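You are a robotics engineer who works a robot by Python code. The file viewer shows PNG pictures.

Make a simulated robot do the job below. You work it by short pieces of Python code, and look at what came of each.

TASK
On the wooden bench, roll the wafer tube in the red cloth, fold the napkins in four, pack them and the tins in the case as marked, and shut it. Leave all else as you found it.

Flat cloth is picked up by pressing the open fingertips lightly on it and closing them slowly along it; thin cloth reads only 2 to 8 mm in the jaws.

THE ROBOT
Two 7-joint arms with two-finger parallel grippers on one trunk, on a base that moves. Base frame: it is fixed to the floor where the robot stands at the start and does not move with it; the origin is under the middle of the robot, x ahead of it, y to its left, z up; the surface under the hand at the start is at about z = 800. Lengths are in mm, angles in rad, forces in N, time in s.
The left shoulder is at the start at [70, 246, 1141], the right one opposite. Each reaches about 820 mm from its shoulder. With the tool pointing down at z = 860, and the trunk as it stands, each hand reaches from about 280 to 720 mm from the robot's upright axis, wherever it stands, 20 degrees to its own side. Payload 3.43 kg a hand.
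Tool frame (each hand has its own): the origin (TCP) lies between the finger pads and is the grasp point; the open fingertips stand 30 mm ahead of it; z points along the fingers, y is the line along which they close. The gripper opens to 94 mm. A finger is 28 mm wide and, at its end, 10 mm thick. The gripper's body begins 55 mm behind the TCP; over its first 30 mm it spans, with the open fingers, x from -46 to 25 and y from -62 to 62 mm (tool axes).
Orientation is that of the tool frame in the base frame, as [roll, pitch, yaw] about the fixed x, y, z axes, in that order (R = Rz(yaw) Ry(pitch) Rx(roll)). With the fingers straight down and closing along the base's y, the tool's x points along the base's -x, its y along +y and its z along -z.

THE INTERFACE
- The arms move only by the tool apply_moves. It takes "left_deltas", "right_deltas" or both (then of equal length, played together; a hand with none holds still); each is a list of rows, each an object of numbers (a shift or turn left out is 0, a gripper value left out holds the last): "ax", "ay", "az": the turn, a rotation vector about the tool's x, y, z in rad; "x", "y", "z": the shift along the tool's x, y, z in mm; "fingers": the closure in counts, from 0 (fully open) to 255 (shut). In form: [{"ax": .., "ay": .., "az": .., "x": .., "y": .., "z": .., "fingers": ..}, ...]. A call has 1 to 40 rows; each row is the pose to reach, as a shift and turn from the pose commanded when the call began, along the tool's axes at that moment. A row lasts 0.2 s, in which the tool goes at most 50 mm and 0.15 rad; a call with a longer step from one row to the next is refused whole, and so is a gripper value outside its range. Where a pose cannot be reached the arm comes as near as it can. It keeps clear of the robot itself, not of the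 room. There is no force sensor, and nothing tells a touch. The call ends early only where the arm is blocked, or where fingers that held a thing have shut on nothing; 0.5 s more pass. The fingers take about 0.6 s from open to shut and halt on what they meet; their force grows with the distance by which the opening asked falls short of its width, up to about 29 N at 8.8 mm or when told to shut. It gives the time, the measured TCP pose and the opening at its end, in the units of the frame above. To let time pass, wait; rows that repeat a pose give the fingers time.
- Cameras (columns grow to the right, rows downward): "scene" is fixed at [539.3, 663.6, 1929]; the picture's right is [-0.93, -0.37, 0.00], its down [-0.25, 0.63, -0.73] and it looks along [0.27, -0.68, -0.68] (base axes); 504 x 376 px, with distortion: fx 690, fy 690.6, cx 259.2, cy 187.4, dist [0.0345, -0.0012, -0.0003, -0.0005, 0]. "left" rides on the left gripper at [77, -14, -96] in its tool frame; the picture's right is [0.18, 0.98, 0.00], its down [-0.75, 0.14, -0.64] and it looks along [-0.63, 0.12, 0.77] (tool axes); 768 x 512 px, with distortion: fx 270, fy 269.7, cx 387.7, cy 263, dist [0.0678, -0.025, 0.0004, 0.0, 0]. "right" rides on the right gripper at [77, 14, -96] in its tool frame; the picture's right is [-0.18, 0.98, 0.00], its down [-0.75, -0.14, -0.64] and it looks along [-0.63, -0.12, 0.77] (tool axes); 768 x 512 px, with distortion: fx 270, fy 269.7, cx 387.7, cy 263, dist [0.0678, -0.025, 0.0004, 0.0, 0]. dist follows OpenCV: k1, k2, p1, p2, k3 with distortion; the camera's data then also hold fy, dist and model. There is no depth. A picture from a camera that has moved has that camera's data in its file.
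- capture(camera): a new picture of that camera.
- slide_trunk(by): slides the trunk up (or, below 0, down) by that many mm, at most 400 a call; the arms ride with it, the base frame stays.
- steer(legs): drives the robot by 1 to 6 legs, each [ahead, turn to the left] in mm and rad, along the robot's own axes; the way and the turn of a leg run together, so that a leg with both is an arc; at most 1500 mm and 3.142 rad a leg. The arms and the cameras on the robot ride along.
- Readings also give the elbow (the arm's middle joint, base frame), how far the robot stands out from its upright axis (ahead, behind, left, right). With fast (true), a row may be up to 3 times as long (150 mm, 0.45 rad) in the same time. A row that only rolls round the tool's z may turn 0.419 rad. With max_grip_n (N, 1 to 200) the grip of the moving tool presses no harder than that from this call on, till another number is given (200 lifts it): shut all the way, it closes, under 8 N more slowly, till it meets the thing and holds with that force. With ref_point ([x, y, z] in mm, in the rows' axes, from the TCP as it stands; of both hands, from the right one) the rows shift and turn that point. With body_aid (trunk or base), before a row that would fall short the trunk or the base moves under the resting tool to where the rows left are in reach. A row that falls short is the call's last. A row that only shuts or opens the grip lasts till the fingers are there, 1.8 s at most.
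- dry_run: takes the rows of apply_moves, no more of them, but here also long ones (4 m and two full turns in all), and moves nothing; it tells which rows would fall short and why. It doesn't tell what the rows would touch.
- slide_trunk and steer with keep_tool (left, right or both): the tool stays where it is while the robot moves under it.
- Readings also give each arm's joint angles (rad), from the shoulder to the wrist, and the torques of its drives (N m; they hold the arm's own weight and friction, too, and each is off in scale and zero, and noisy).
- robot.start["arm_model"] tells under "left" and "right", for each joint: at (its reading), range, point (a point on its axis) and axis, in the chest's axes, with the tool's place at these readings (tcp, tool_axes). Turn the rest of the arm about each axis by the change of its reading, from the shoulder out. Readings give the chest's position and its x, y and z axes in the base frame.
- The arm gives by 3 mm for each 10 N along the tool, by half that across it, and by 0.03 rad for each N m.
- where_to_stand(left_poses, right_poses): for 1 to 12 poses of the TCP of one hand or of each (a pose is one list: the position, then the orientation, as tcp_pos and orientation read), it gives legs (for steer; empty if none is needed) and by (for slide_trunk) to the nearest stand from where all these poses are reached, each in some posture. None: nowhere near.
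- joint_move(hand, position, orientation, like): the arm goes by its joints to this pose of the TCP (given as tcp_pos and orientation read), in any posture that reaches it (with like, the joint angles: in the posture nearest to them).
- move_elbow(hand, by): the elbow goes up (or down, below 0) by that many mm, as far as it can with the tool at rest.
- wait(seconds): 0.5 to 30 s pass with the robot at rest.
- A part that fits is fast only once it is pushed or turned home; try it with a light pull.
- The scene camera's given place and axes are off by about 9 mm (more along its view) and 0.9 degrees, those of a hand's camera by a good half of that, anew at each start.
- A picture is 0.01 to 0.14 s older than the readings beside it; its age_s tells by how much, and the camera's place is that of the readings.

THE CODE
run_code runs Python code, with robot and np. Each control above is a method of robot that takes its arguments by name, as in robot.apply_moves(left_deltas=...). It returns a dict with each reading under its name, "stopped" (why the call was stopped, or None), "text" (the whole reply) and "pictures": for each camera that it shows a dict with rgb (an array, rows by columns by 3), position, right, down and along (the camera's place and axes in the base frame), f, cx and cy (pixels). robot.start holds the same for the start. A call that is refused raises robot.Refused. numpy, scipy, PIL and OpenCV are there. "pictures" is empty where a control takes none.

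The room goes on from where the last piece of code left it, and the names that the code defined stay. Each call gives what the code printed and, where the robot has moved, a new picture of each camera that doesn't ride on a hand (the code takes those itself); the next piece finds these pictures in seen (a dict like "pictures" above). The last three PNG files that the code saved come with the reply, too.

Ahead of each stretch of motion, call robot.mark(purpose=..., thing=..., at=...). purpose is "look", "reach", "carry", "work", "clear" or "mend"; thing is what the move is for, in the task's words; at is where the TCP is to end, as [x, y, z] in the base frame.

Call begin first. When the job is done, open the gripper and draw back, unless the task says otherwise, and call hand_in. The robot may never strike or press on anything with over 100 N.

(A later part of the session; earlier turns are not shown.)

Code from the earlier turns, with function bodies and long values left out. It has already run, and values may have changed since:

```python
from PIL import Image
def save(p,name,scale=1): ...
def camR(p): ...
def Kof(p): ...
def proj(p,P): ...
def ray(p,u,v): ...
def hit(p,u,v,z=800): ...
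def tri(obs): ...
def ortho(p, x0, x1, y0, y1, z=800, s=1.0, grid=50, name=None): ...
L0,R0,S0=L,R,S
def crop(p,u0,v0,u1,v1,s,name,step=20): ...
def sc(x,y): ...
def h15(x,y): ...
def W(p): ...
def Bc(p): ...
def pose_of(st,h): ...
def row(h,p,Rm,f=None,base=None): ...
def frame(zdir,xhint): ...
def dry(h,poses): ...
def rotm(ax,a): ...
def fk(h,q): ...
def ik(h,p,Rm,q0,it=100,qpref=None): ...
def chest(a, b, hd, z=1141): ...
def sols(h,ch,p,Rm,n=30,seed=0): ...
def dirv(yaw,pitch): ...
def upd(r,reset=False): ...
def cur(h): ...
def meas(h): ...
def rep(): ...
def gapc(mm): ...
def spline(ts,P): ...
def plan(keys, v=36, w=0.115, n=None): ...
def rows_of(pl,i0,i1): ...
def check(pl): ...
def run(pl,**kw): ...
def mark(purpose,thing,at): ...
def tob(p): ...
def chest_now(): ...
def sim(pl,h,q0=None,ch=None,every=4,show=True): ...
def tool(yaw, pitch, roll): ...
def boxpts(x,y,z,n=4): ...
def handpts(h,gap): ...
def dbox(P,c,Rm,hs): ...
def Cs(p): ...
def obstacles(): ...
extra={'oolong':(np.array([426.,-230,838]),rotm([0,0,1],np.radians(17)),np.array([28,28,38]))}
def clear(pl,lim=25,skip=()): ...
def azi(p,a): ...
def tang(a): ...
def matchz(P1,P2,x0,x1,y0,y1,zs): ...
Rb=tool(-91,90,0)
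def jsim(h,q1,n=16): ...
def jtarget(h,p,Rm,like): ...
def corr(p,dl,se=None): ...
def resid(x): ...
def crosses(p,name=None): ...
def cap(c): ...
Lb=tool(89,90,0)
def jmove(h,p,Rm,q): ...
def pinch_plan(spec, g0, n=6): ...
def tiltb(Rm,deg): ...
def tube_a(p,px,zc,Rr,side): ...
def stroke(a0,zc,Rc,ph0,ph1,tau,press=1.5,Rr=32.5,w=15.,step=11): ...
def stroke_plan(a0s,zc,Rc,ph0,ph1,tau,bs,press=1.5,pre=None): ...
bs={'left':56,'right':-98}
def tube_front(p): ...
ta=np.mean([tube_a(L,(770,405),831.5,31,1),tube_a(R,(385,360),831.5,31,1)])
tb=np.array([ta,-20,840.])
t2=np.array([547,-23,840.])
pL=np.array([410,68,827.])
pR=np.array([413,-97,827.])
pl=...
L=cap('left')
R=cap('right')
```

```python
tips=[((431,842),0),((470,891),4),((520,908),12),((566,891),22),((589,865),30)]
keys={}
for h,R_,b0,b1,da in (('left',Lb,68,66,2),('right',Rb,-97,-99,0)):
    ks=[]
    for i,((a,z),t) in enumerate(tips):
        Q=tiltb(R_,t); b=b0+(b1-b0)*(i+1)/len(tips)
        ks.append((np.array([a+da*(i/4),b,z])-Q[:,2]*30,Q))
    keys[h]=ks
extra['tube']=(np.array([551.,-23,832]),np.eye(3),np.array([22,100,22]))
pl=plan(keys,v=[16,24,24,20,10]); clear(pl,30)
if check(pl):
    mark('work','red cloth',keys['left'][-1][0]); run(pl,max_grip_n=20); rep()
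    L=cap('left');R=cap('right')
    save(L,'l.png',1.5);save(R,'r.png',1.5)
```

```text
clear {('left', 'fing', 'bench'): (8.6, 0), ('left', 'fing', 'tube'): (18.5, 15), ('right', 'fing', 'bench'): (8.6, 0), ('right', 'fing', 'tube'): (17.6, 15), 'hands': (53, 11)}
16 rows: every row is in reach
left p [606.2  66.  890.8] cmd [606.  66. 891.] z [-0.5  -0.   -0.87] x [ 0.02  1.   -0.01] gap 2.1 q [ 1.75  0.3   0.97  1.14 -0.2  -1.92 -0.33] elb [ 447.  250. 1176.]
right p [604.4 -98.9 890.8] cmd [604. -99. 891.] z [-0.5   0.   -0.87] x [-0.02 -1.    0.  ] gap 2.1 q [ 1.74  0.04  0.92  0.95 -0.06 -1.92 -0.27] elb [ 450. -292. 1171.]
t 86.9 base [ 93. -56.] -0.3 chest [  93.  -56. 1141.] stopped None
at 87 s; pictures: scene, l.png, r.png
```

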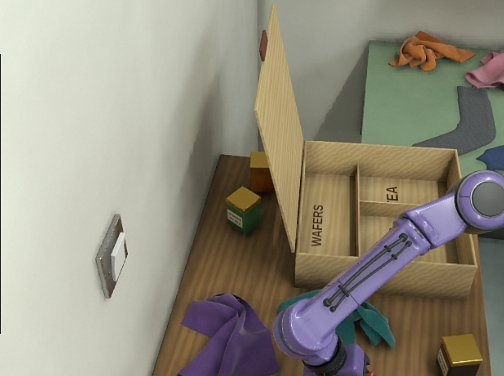

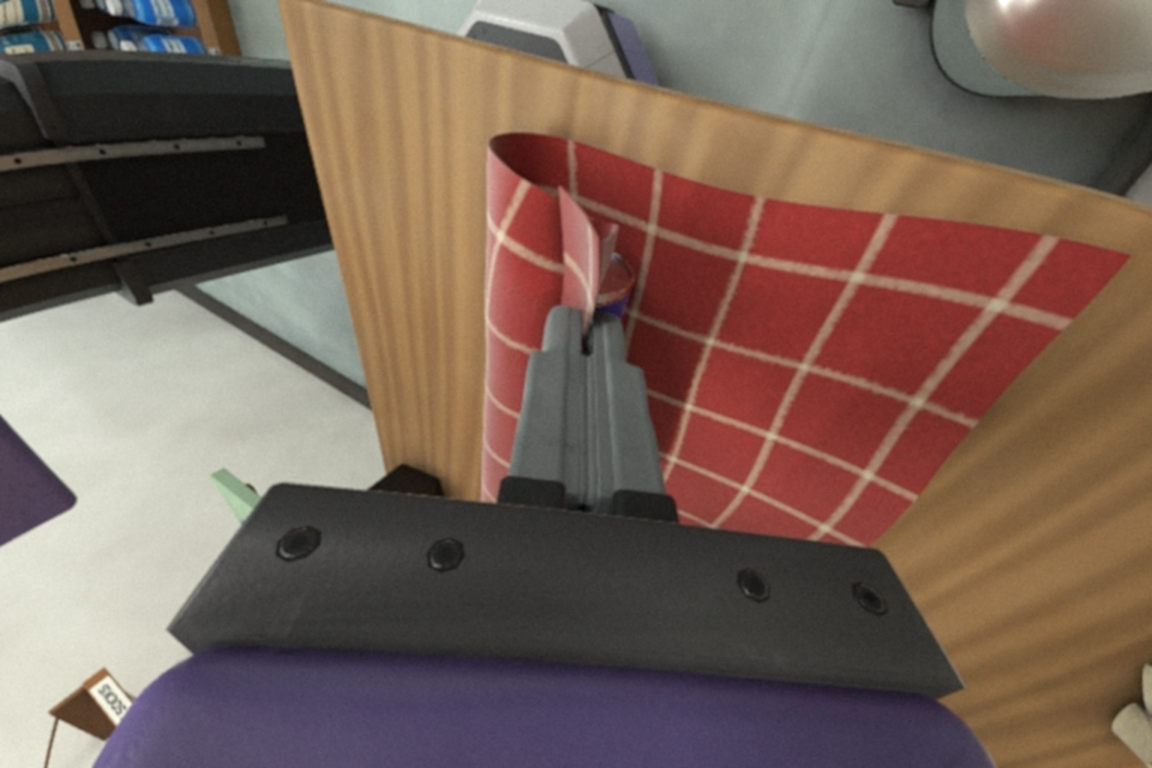

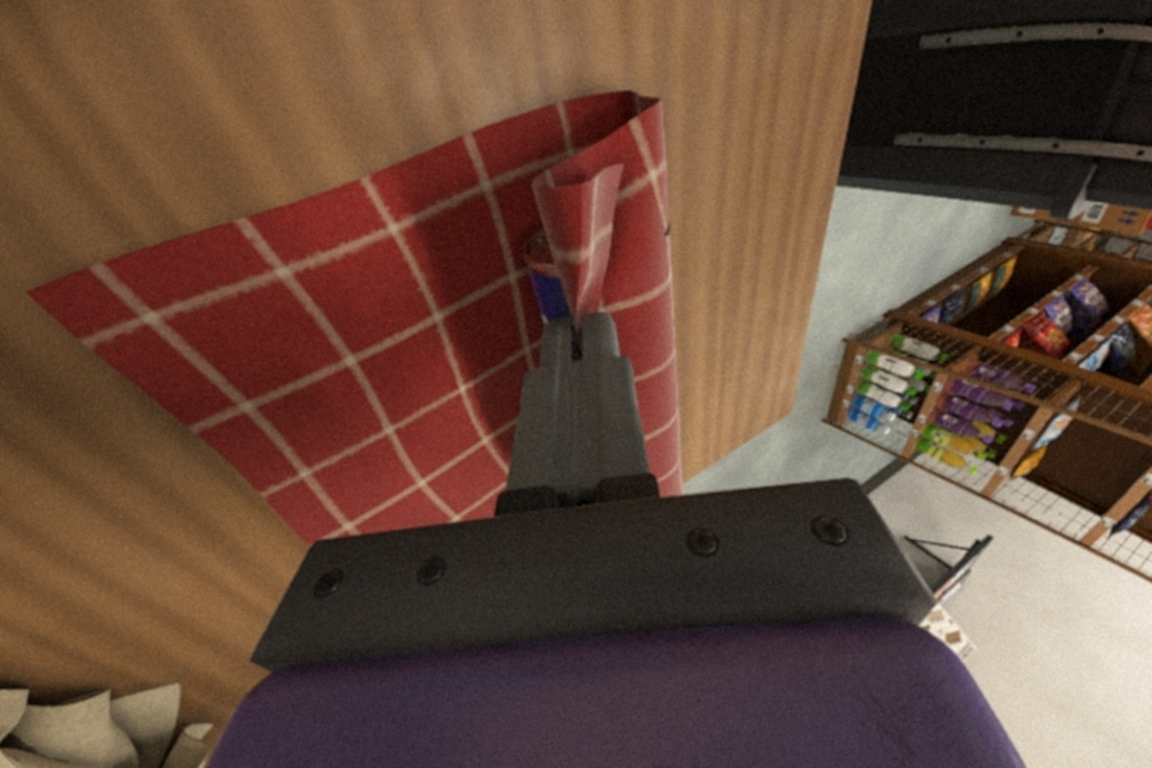

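```python
aL=np.mean([tube_a(L,a,831.3,31.5,1) for a in [(486,280),(484,380),(481,490)]]);aR=np.mean([tube_a(R,a,831.3,31.5,1) for a in [(671,270),(677,380),(681,480)]])
print(aL,aR,hit(L,*h15(1131,256),801.3),hit(R,*h15(27,292),801.3))
keys={}
for h,R_,b,a0 in (('left',Lb,66,aL),('right',Rb,-99,aR)):
    Q=tiltb(R_,30); zt=Q[:,2]; cl_=np.array([np.cos(np.radians(30)),0,-0.5])
    t0=np.array([a0+41,b,858.]); b2=bs[h]
    keys[h]=[(t0-zt*30,Q,None),(t0+cl_*9-zt*30,Q,22),(t0+cl_*11-zt*(30+36),tiltb(R_,24),24),([a0+5,(b+b2)/2,928],tiltb(R_,5),24),([a0-55,b2,915],tiltb(R_,-12),0)]
pl=plan(keys,v=[6,8,14,24,28],n=[1,2,0,0,0])
for h in pl:
    n=len(pl[h]); pl[h]=[(p,Q,(255. if i<2 or i>=n-3 else gapc(23))) for i,(p,Q,f) in enumerate(pl[h])]
clear(pl,30)
if abs(aL-aR)<6 and 545<aL<570 and check(pl):
    mark('clear','red cloth',keys['left'][-1][0]); run(pl); rep()
    L=cap('left');R=cap('right')
    save(L,'l.png',1.5);save(R,'r.png',1.5)
```

```text
561.7236498288934 560.274826248612 [723.24 123.71 801.3 ] [ 729.37 -156.91  801.3 ]
clear {('left', 'fing', 'tube'): (18.4, 2), ('right', 'fing', 'tube'): (17.6, 0), 'hands': (42, 14)}
15 rows: every row is in reach
left p [506.7  56.2 914.9] cmd [506.7  56.  915. ] z [ 0.21  0.   -0.98] x [0.02 1.   0.  ] gap 0.0 q [ 2.19  0.6   0.84  2.22 -1.26 -1.16  0.23] elb [ 382.  333. 1271.]
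right p [505.7 -97.5 914.8] cmd [505.3 -98.  915. ] z [ 0.21  0.   -0.98] x [-0.02 -1.   -0.01] gap 0.0 q [ 2.34  0.16  0.78  2.08 -1.05 -0.87  0.22] elb [ 382. -331. 1327.]
t 90.5 base [ 93. -56.] -0.3 chest [  93.  -56. 1141.] stopped None
at 91 s; pictures: scene, l.png, r.png
```

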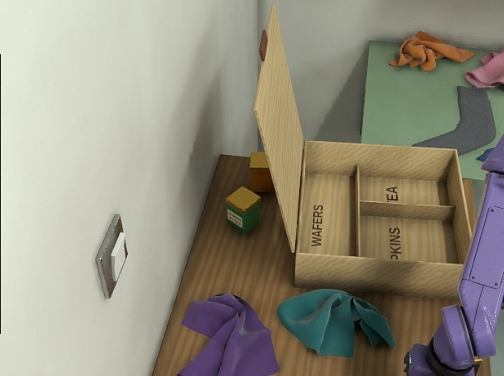

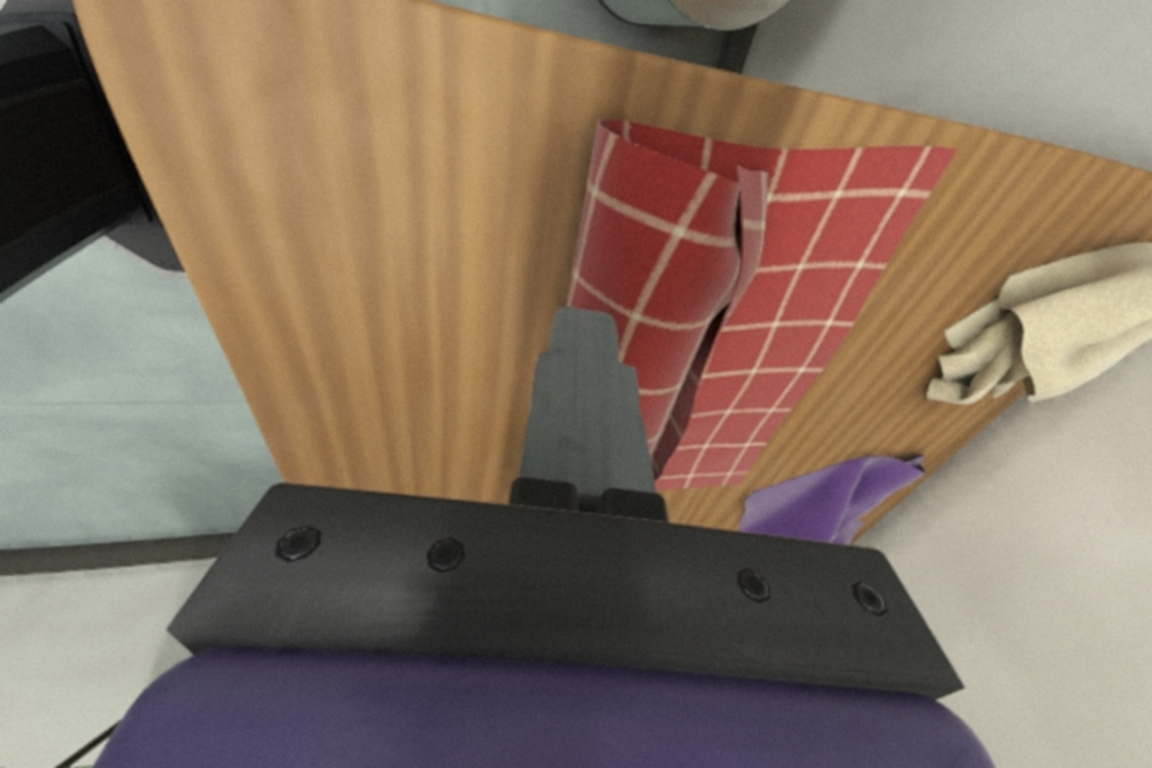

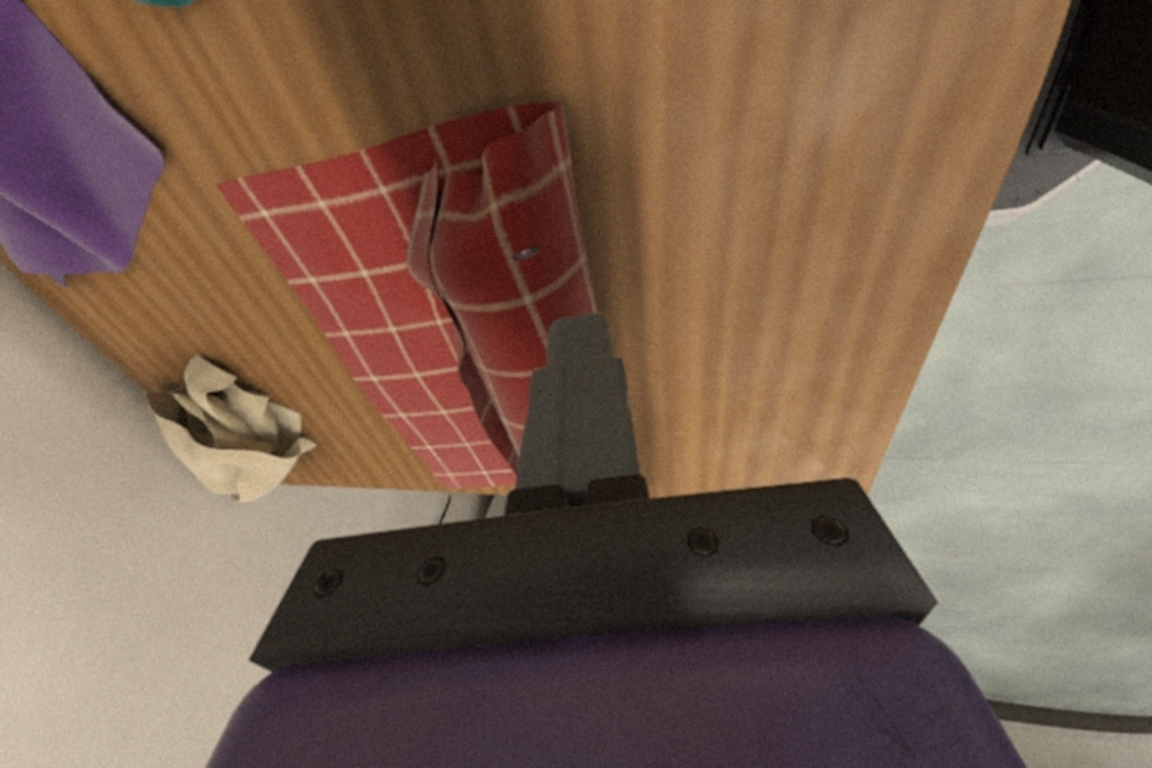

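```python
aL=np.mean([tube_a(L,a,831.3,31.5,1) for a in [(578,250),(568,300)]]);aR=np.mean([tube_a(R,a,831.3,31.5,1) for a in [(587,260),(596,305)]]); print(aL,aR)
tau=40
def wedge(h,ac,dz=0):
    # TCP pose with the upper tip corner touching a roll centred at ac
    Q=tiltb(Lb if h=='left' else Rb,-tau); t=np.radians(tau); ex=np.array([np.cos(t),0,np.sin(t)])
    corner=np.array([ac-27.5,bs[h],800+15.5+dz])
    return corner-ex*10-Q[:,2]*30,Q
a0=(aL+aR)/2
keys={h:[(wedge(h,a0-32,40)[0],tiltb(Lb if h=='left' else Rb,-32)),wedge(h,a0-12,2),wedge(h,a0),wedge(h,a0+50)] for h in ('left','right')}
pl=plan(keys,v=[26,16,6,6.5]); extra.pop('tube'); clear(pl,30)
if check(pl):
    mark('work','wafer tube in the red cloth',keys['left'][-1][0]); run(pl); rep()
    L=cap('left');R=cap('right')
    save(L,'l.png',1.5);save(R,'r.png',1.5)
```

```text
554.8027478110698 551.6935598920641
clear {('left', 'fing', 'bench'): (2.5, 17), ('right', 'fing', 'bench'): (2.5, 17), ('right', 'cam', 'oolong'): (-2.4, 13), 'hands': (42, 0)}
18 rows: every row is in reach
left p [549.1  55.9 831.8] cmd [548.8  56.  832.1] z [ 0.64  0.   -0.77] x [0.01 1.   0.01] gap 0.0 q [ 1.96  0.4   0.65  2.2  -2.2  -1.23  0.99] elb [ 427.  283. 1224.]
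right p [548.9 -97.9 831.7] cmd [548.8 -98.  832.1] z [ 0.64  0.   -0.77] x [-0.01 -1.   -0.01] gap 0.0 q [ 2.13 -0.1   0.6   2.06 -2.04 -1.    1.23] elb [ 416. -259. 1272.]
t 94.6 base [ 93. -56.] -0.3 chest [  92.  -56. 1142.] stopped None
at 95 s; pictures: scene, l.png, r.png
```

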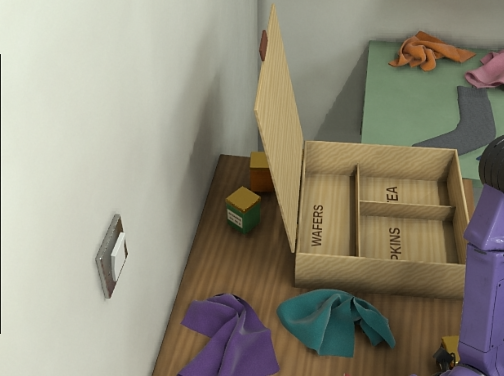

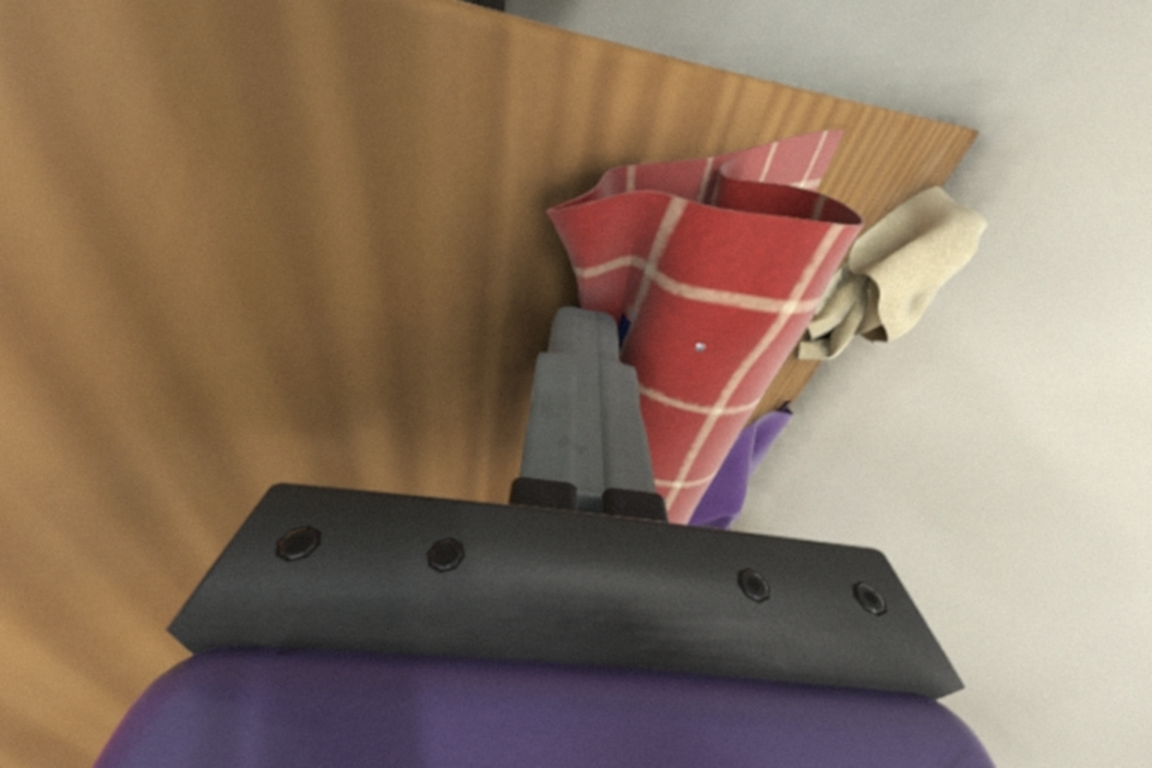

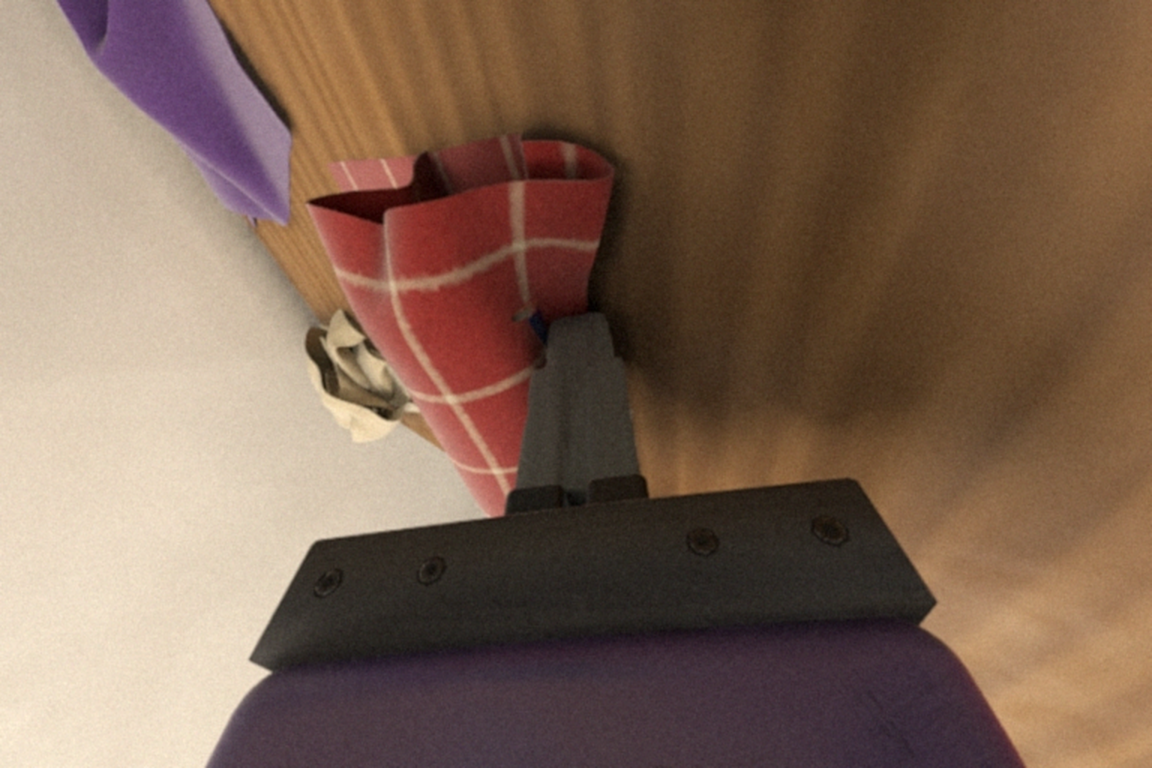

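```python
print(hit(L,*h15(843,131),801.3),hit(R,*h15(332,162),801.3))
print('top sil',[round(tube_a(L,a,831.3,31.5,-1),1) for a in [(790,370),(740,440),(695,510)]],[round(tube_a(R,a,831.3,31.5,-1),1) for a in [(390,375),(440,445),(485,510)]])
print('rear on table',hit(L,*h15(583,305),802),hit(R,*h15(589,310),802))
crop(L,350,70,600,290,4.5,'l.png');crop(R,190,70,440,290,4.5,'r.png')
S=tob(seen['scene'])
M=Image.new('RGB',(1000,500));M.paste(crop(S0,410,310,476,376,7.5,'t.png'),(0,0));M.paste(crop(S,410,310,476,376,7.5,'t.png'),(500,0));M.save('m.png')
import os;os.remove('t.png')
```

```text
[723.3  123.02 801.3 ] [ 722.51 -158.99  801.3 ]
top sil [np.float64(617.9), np.float64(609.4), np.float64(604.4)] [np.float64(606.9), np.float64(601.5), np.float64(595.9)]
rear on table [574.55  64.95 802.  ] [ 567.96 -107.52  802.  ]
at 95 s; pictures: l.png, r.png, m.png
```

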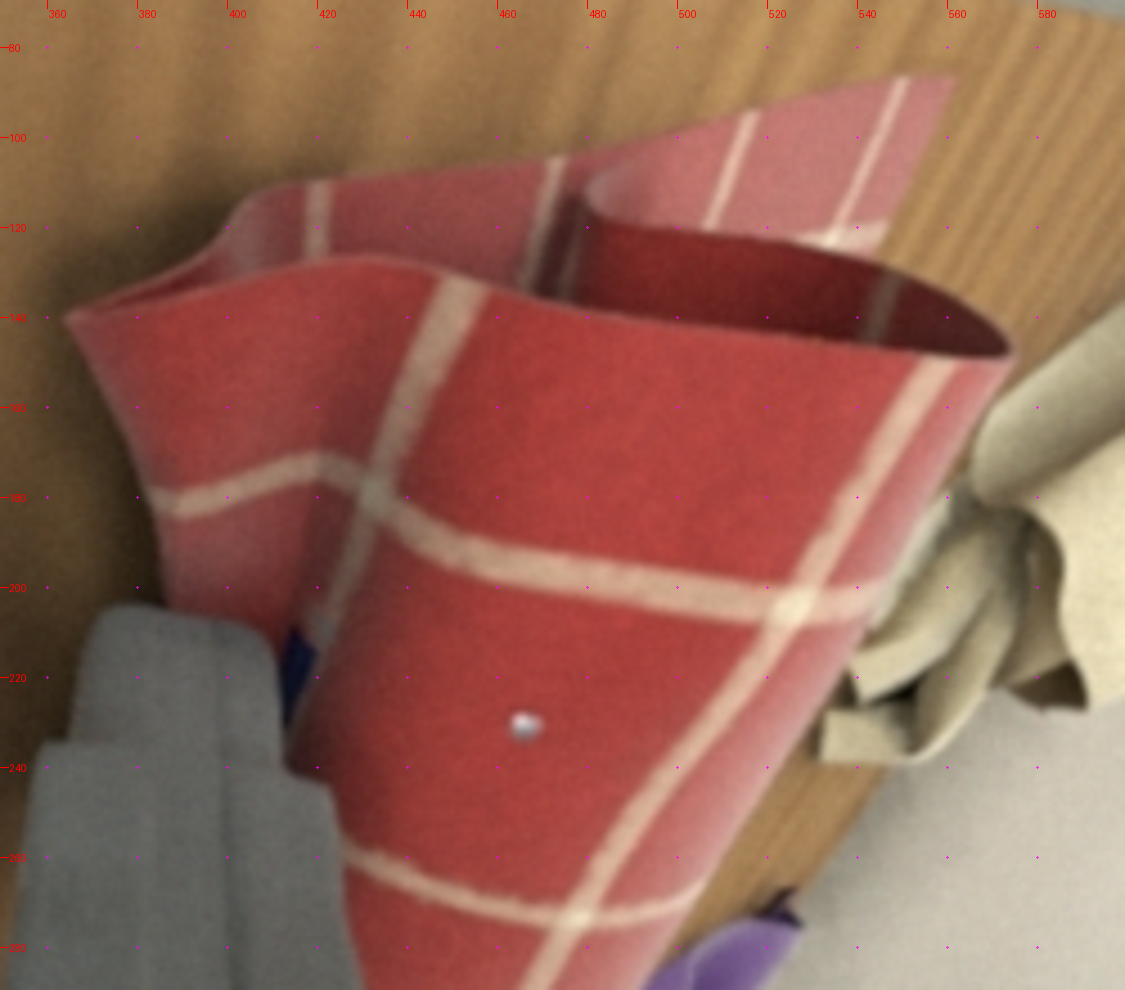

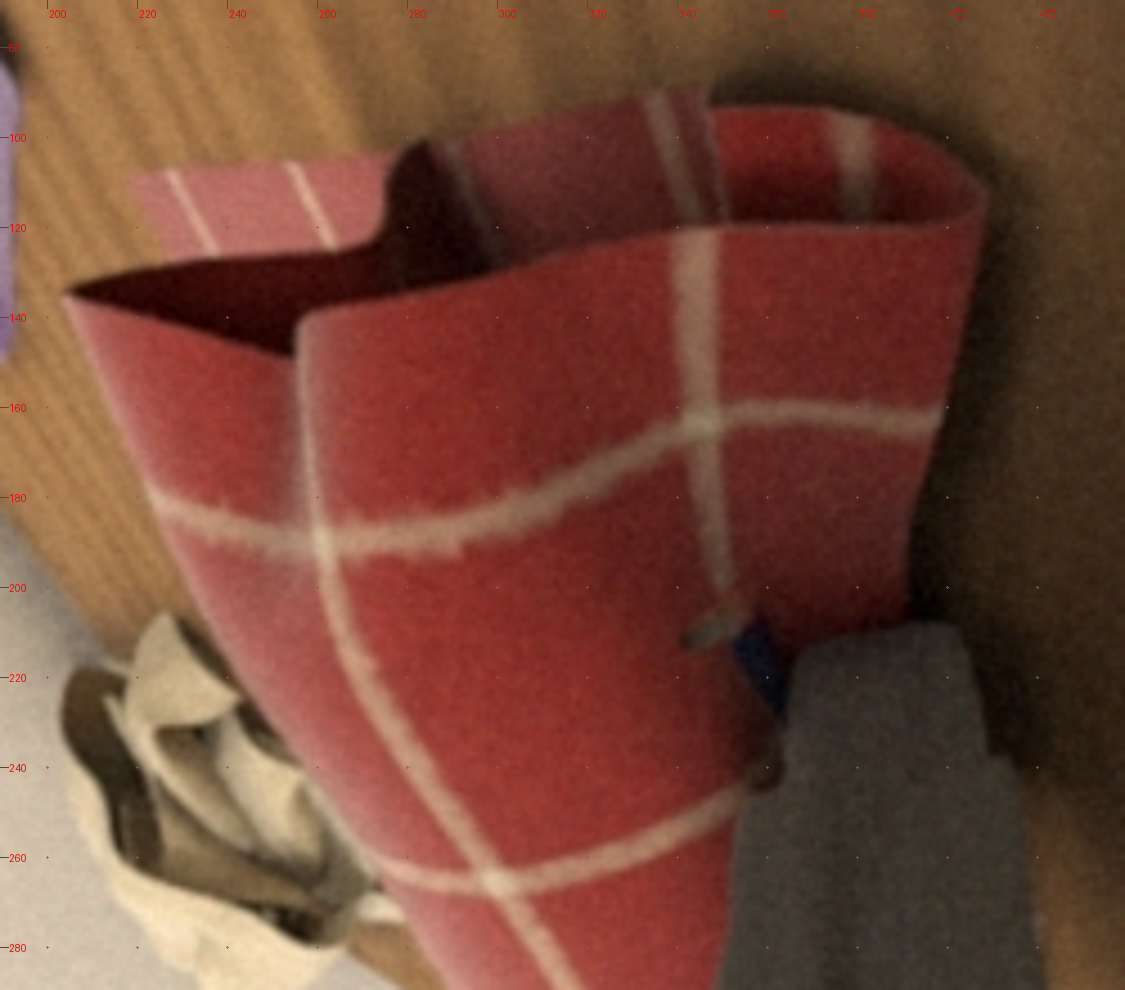

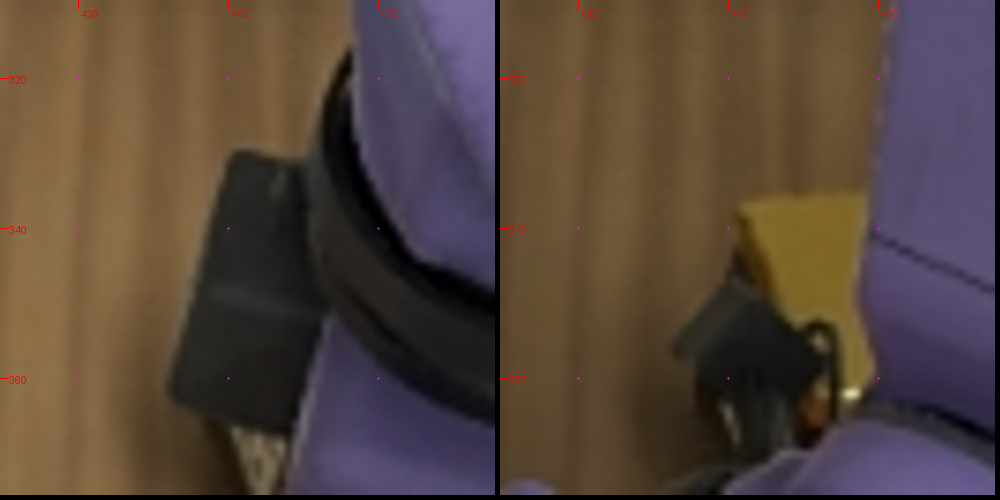

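```python
QL=tiltb(Lb@rotm([0,1,0],np.radians(-30)),-15); print(QL[:,2],QL[:,0])
def lstroke(a0,ph0,ph1,press=1.5,zc=831.5,b=60):
    T,s3=stroke(a0,zc,31,ph0,ph1,15,press,Rr=32.,step=10)
    return T+[0,b,0]-QL[:,2]*30-QL[:,0]*13,s3
a0=603
P,s3=lstroke(a0,-48,28); print(s3,P.round(1))
nr=np.array([-.74,0,.67])
pl=plan({'left':[(cur('left')[0]+[-14,2,10],None),(P[0]+nr*22+[0,0,4],QL),(P[0],QL)],'right':[wedge('right',a0-11,8)]*3},v=[12,22,8],w=0.14)
n=len(P)-1
pl['left']+=[(p,QL,255.) for p in P[1:]]
pl['right']+=[wedge('right',a0-11+s3*(i+1)/n,8)+(255.,) for i in range(n)]
extra['tube']=(np.array([603.,-23,832]),np.eye(3),np.array([22,100,22]))
res=clear(pl,30); ok=check(pl); sim(pl,'left',every=5)
```

```text
[ 0.22 -0.5  -0.84] [ 0.14  0.87 -0.48]
57.4464074085021 [[565.5  63.7 880.7]
 [573.5  63.7 883.7]
 [581.9  63.7 886.3]
 [590.6  63.7 888.2]
 [599.6  63.7 889.6]
 [609.   63.7 890.9]
 [618.4  63.7 892.1]
 [627.8  63.7 893.3]
 [637.   63.7 894.2]
 [646.2  63.7 894.3]
 [655.3  63.7 893.8]
 [664.4  63.7 892.7]
 [673.2  63.7 890.9]]
clear {('left', 'fing', 'bench'): (6.3, 0), ('left', 'fing', 'tube'): (-2.6, 10), ('right', 'fing', 'bench'): (6.9, 0), ('right', 'fing', 'tube'): (-21.3, 21), ('right', 'cam', 'oolong'): (3.7, 1), 'hands': (43, 0)}
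23 rows: every row is in reach
0 [541.  57. 836.] [ 1.97  0.41  0.65  2.23 -2.2  -1.25  1.  ] [ 425.  286. 1227.] 0.0 0.0
5 [546.  63. 895.] [ 2.38  0.53  0.39  2.21 -1.7  -0.21 -0.01] [ 360.  325. 1309.] 0.0 0.0
10 [565.  64. 881.] [ 2.14  0.76  0.61  2.05 -1.13 -0.41 -0.67] [ 365.  376. 1240.] 0.0 0.0
15 [609.  64. 891.] [ 2.03  0.76  0.74  1.89 -0.96 -0.54 -0.8 ] [ 375.  373. 1223.] 0.0 0.0
20 [655.  64. 894.] [ 1.92  0.71  0.86  1.69 -0.82 -0.64 -0.91] [ 392.  359. 1205.] 0.0 0.0
22 [673.  64. 891.] [ 1.87  0.68  0.9   1.6  -0.78 -0.68 -0.95] [ 399.  352. 1196.] 0.0 0.0
at 95 s; pictures: scene
```

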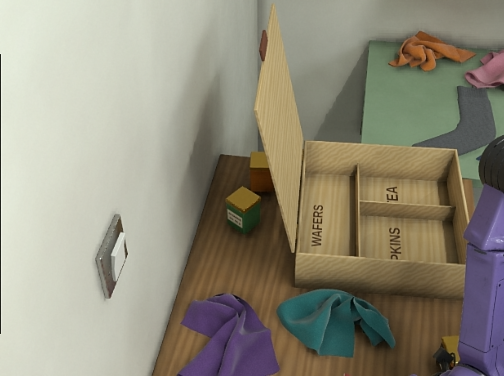

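```python
def dcyl(pl,h,ac,zc=831.5):
    o=[]
    for p,Q,f in pl[h]:
        P_=p+handpts(h,94-f/255*94)['fing']@Q.T; o.append(round(float(np.hypot(P_[:,0]-ac,P_[:,2]-zc).min()-31.5),1))
    return o
dd=dcyl(pl,'left',603)[:11]; print(dd)
if min(dd[:9])>1:
    mark('work','wafer tube in the red cloth',P[-1]); run(pl); rep()
    L=cap('left');R=cap('right')
    save(L,'l.png',1.5);save(R,'r.png',1.5)
```

```text
[5.3, 10.0, 9.6, 10.4, 14.5, 19.5, 21.1, 16.2, 8.3, 0.6, -3.7]
left p [672.7  63.7 891.3] cmd [673.2  63.7 890.9] z [ 0.22 -0.5  -0.84] x [ 0.14  0.87 -0.48] gap 0.0 q [ 1.9   0.67  0.87  1.6  -0.75 -0.66 -0.97] elb [ 400.  350. 1201.]
right p [594.6 -97.9 839.9] cmd [595.  -98.  840.1] z [ 0.64  0.   -0.77] x [-0.01 -1.   -0.01] gap 0.0 q [ 2.12 -0.08  0.58  1.94 -2.01 -0.89  1.06] elb [ 419. -267. 1271.]
t 99.7 base [ 93. -56.] -0.3 chest [  92.  -56. 1142.] stopped None
at 100 s; pictures: scene, l.png, r.png
```

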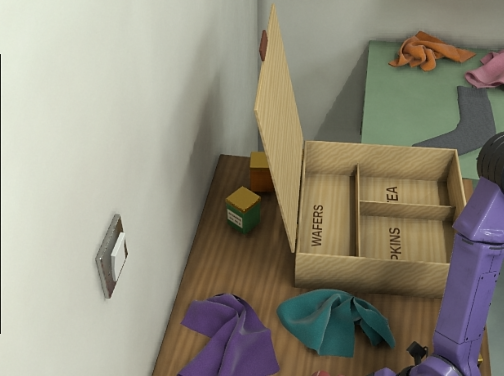

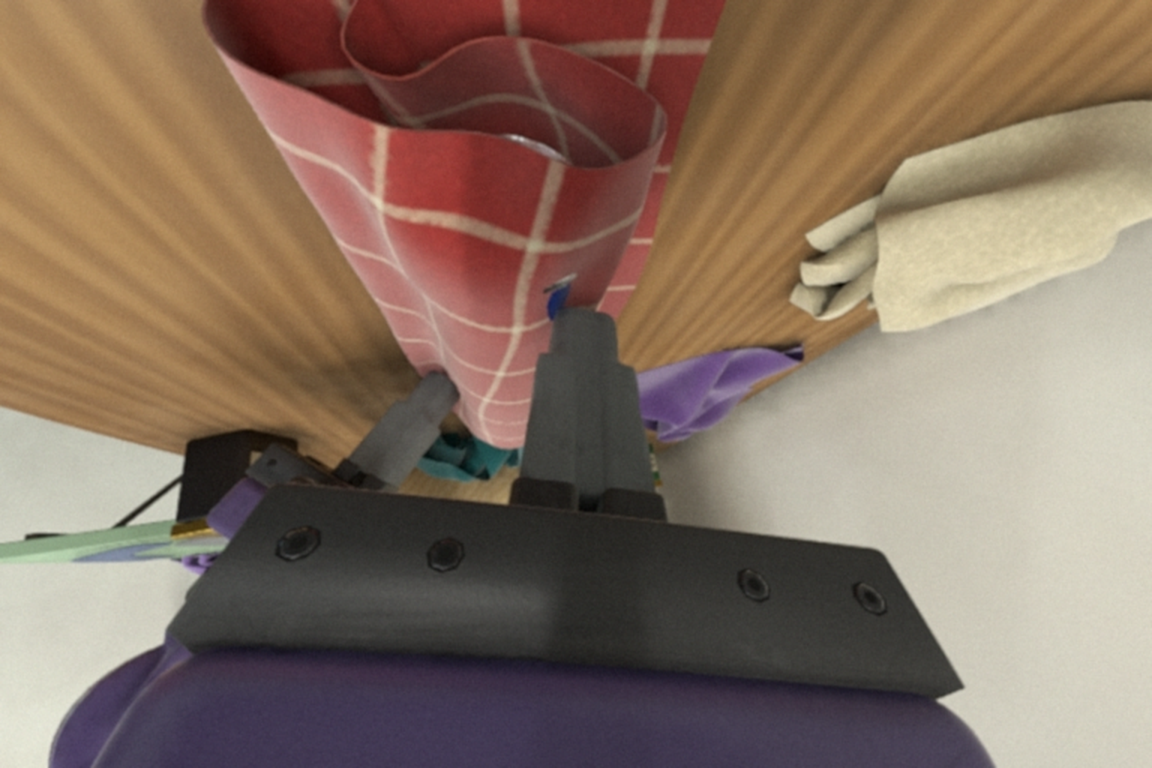

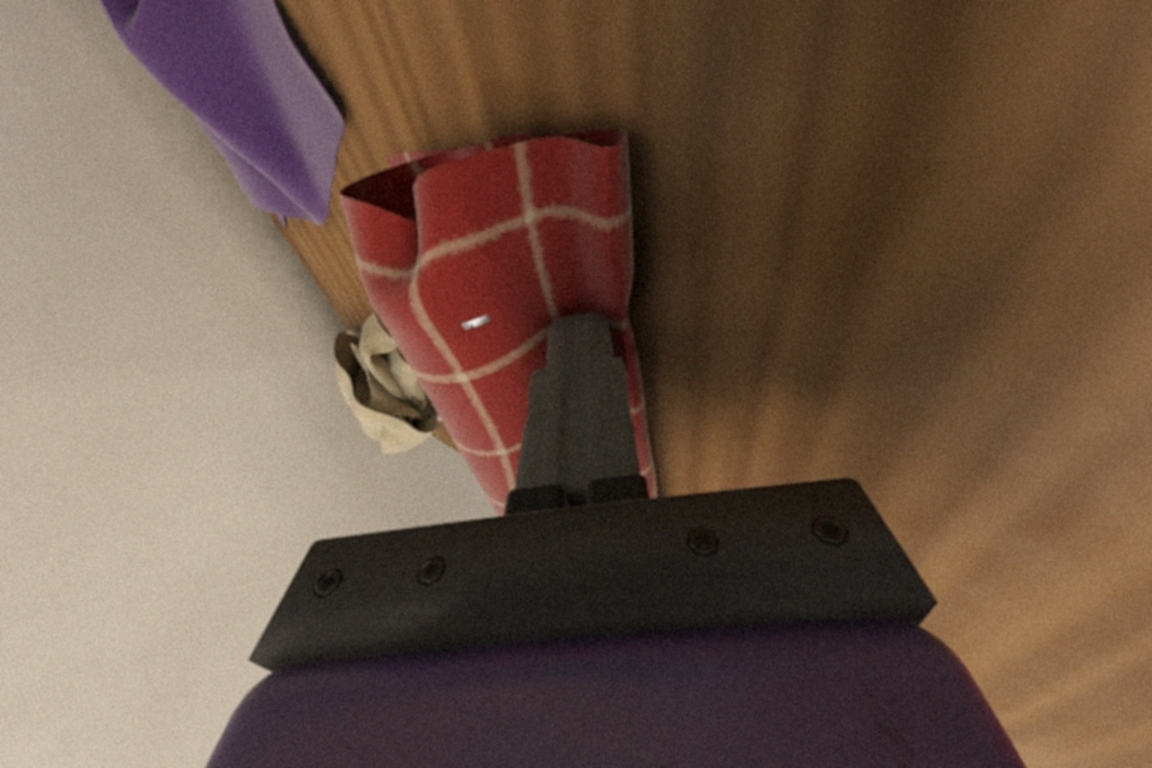

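```python
print('front',tube_a(L,(606,290),831.5,31.5,-1),'tail',hit(L,*h15(636,290),801.3),hit(R,*h15(390,158),801.3),'loop',hit(L,*h15(335,240),808),hit(R,*h15(650,430),808))
p0=cur('left')[0]
mark('work','wafer tube in the red cloth',[612,64,902])
pl=plan({'left':[(p0+[3,0,12],None),(p0+[-25,0,24],None),([612,63.7,902],None)]},v=[8,22,22]); run(pl); rep()
L=cap('left');R=cap('right')
save(L,'l.png',1.5);save(R,'r.png',1.5)
```

```text
front 665.9633259844776 tail [735.5  -23.65 801.3 ] [ 726.01 -157.06  801.3 ] loop [594.54  34.49 808.  ] [595.13 -50.17 808.  ]
left p [612.1  63.8 902. ] cmd [612.   63.7 902. ] z [ 0.22 -0.5  -0.84] x [ 0.14  0.87 -0.48] gap 0.0 q [ 2.07  0.75  0.74  1.89 -0.92 -0.55 -0.81] elb [ 373.  372. 1229.]
right p [594.5 -97.7 839.8] cmd [595.  -98.  840.1] z [ 0.64  0.   -0.77] x [-0.01 -1.   -0.01] gap 0.0 q [ 2.12 -0.07  0.58  1.94 -2.01 -0.89  1.06] elb [ 419. -267. 1271.]
t 101.4 base [ 93. -56.] -0.3 chest [  92.  -56. 1141.] stopped None
at 101 s; pictures: scene, l.png, r.png
```

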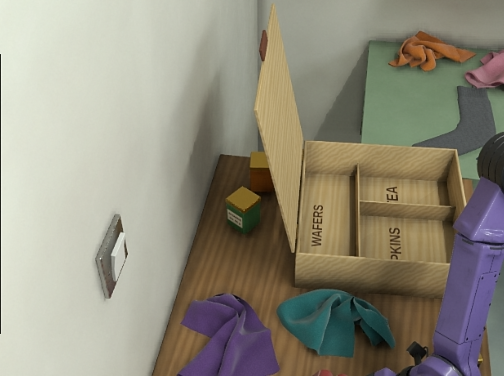

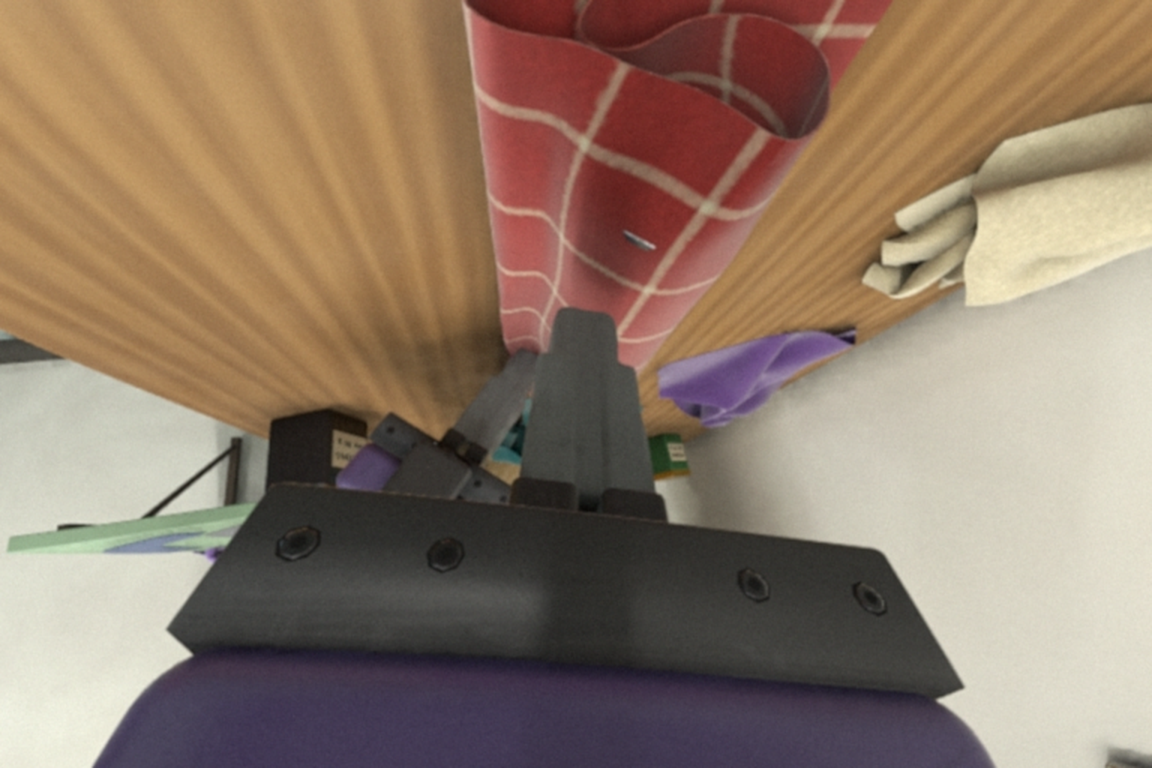

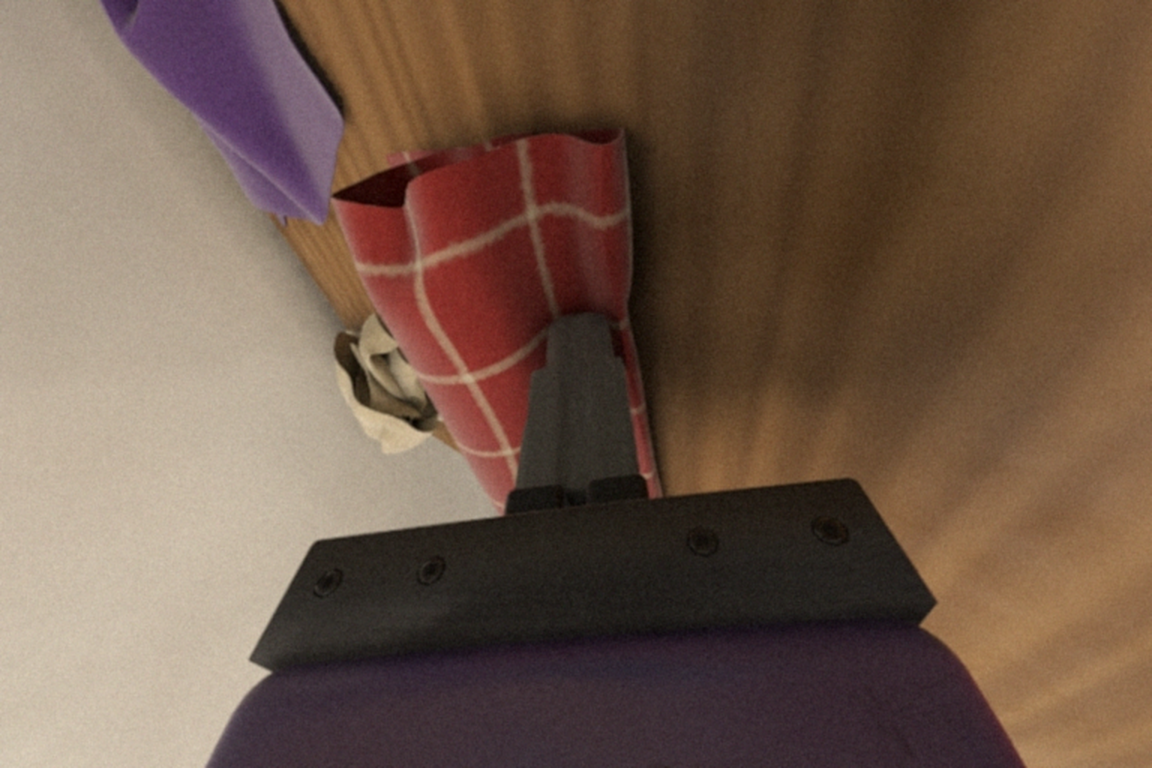

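```python
aa=[tube_a(L,a,831.5,31.5,-1) for a in [(735,255),(700,297),(660,345)]]; print(aa)
a0=float(np.mean(aa[1:]))
def do_stroke(a0,ph0,ph1,chock=True,press=1.8,go=True):
    P,s3=lstroke(a0,ph0,ph1,press=press); nr=np.array([np.sin(np.radians(ph0)),0,np.cos(np.radians(ph0))])
    pl=plan({'left':[(P[0]+nr*10+[0,0,2],QL),(P[0],QL)],'right':[wedge('right',a0-19,22)]*2},v=[14,7])
    n=len(P)-1
    pl['left']+=[(p,QL,255.) for p in P[1:]]
    pl['right']+=[wedge('right',a0-19+s3*(i+1)/n,22)+(255.,) for i in range(n)]
    extra.pop('tube',None); clear(pl,20); print('to',a0+s3)
    if check(pl) and go:
        mark('work','wafer tube in the red cloth',P[-1]); run(pl); rep()
if 650<a0<670:
    do_stroke(a0,-50,30)
    L=cap('left');R=cap('right')
    save(L,'l.png',1.5);save(R,'r.png',1.5)
```

```text
[np.float64(659.1704140468836), np.float64(657.582598665171), np.float64(654.8701676214844)]
clear {('right', 'fing', 'bench'): (18.2, 0), 'hands': (96, 2)}
to 715.9068119943825
16 rows: every row is in reach
left p [729.5  63.3 892.7] cmd [729.4  63.7 890.1] z [ 0.22 -0.5  -0.84] x [ 0.14  0.87 -0.48] gap 0.0 q [ 1.77  0.56  0.98  1.3  -0.6  -0.81 -1.09] elb [ 422.  320. 1177.]
right p [642.  -97.9 853.8] cmd [642.5 -98.  854.1] z [ 0.64  0.   -0.77] x [-0.01 -1.   -0.01] gap 0.0 q [ 2.13 -0.08  0.55  1.79 -1.93 -0.77  0.87] elb [ 418. -268. 1271.]
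t 105.1 base [ 93. -56.] -0.3 chest [  92.  -56. 1141.] stopped None
at 105 s; pictures: scene, l.png, r.png
```

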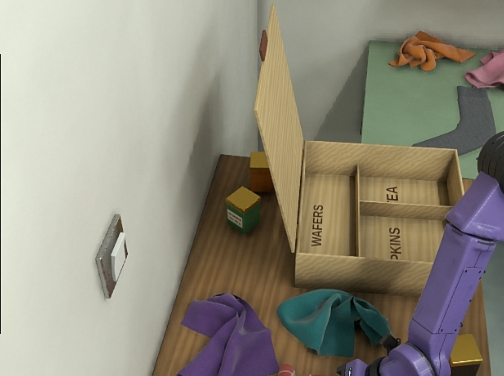

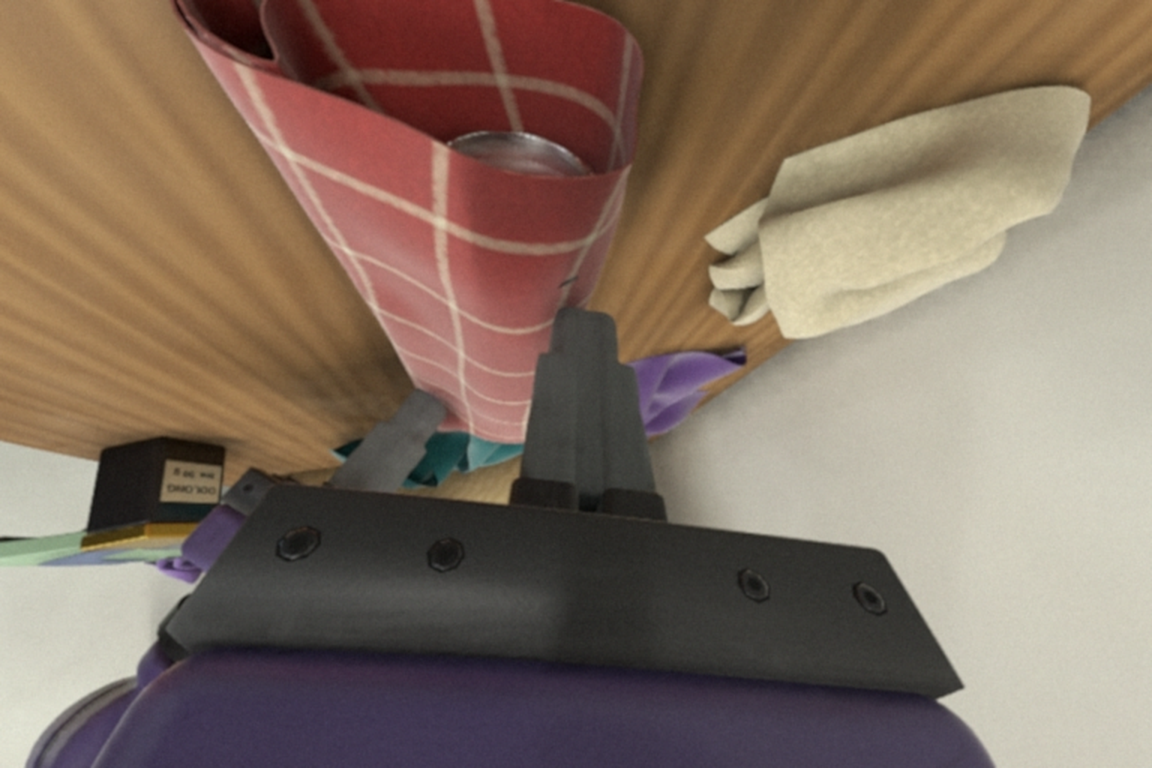

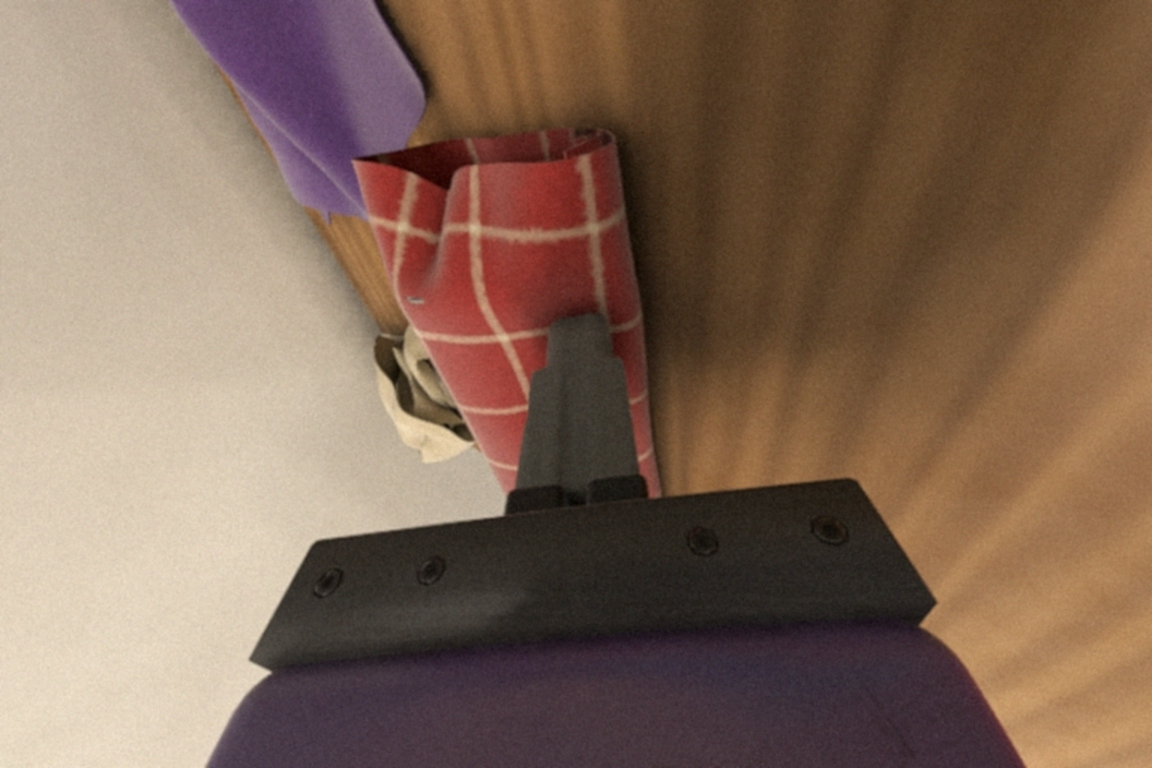

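```python
def hitcyl(p,px,ac,zc=831.5,r=31):
    dv=ray(p,*h15(*px)); o=p['position']; A=dv[0]**2+dv[2]**2; B=2*((o[0]-ac)*dv[0]+(o[2]-zc)*dv[2]); C=(o[0]-ac)**2+(o[2]-zc)**2-r*r
    D=B*B-4*A*C; t=(-B-np.sqrt(max(D,0)))/(2*A); return o+dv*t
print(hitcyl(L,(567,283),716),hitcyl(R,(415,300),716))
P,s3=lstroke(656.2,-50,30,press=1.5); P=P[::-1][1:]
n=len(P)
plr=plan({'right':[([612,-98,872],tiltb(Rb,-32),0),([610,-70,930],tiltb(Rb,-12),70),([655,-32,905],tiltb(Rb,4),90)]},v=30,n=[4,5,4])
m=len(plr['right']); print(n,m)
pl={'left':[(p,QL,255.) for p in P],'right':plr['right']}
while len(pl['left'])<m: pl['left'].append(pl['left'][-1])
while len(pl['right'])<n: pl['right'].append(pl['right'][-1])
res=clear(pl,25); print([round(min(np.hypot((p+handpts('right',94-f/255*94)['fing']@Q.T)[:,0]-(716-s3*min(1,(i+1)/n)),(p+handpts('right',94-f/255*94)['fing']@Q.T)[:,2]-831.5))-32) for i,(p,Q,f) in enumerate(pl['right'])])
ok=check(pl)
```

```text
[731.2   69.59 858.52] [ 709.95 -122.47  861.9 ]
12 13
clear {'hands': (38, 12)}
[17, 23, 29, 31, 28, 31, 39, 46, 47, 39, 29, 26, 26]
13 rows: every row is in reach
at 105 s; pictures: scene
```

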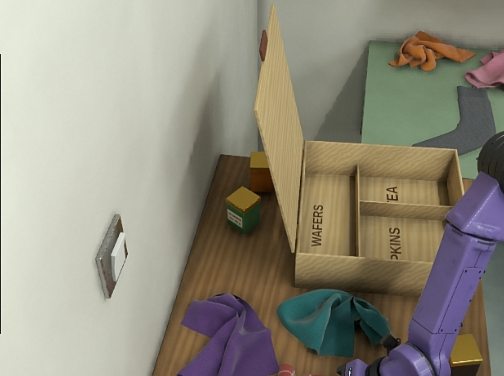

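```python
mark('mend','wafer tube in the red cloth',P[-1]); run(pl); rep()
L=cap('left');R=cap('right')
save(L,'l.png',1.5);save(R,'r.png',1.5)
```

```text
left p [617.7  63.7 880.1] cmd [618.   63.7 879.9] z [ 0.22 -0.5  -0.84] x [ 0.14  0.87 -0.48] gap 0.0 q [ 2.01  0.73  0.73  1.84 -0.92 -0.51 -0.86] elb [ 382.  365. 1219.]
right p [654.9 -31.6 904.8] cmd [655. -32. 905.] z [-0.07 -0.   -1.  ] x [-0.02 -1.    0.  ] gap 89.7 q [ 1.84 -0.09  0.9   0.99 -0.44 -1.48 -0.29] elb [ 441. -255. 1200.]
t 108.6 base [ 93. -56.] -0.3 chest [  92.  -56. 1142.] stopped None
at 109 s; pictures: scene, l.png, r.png
```

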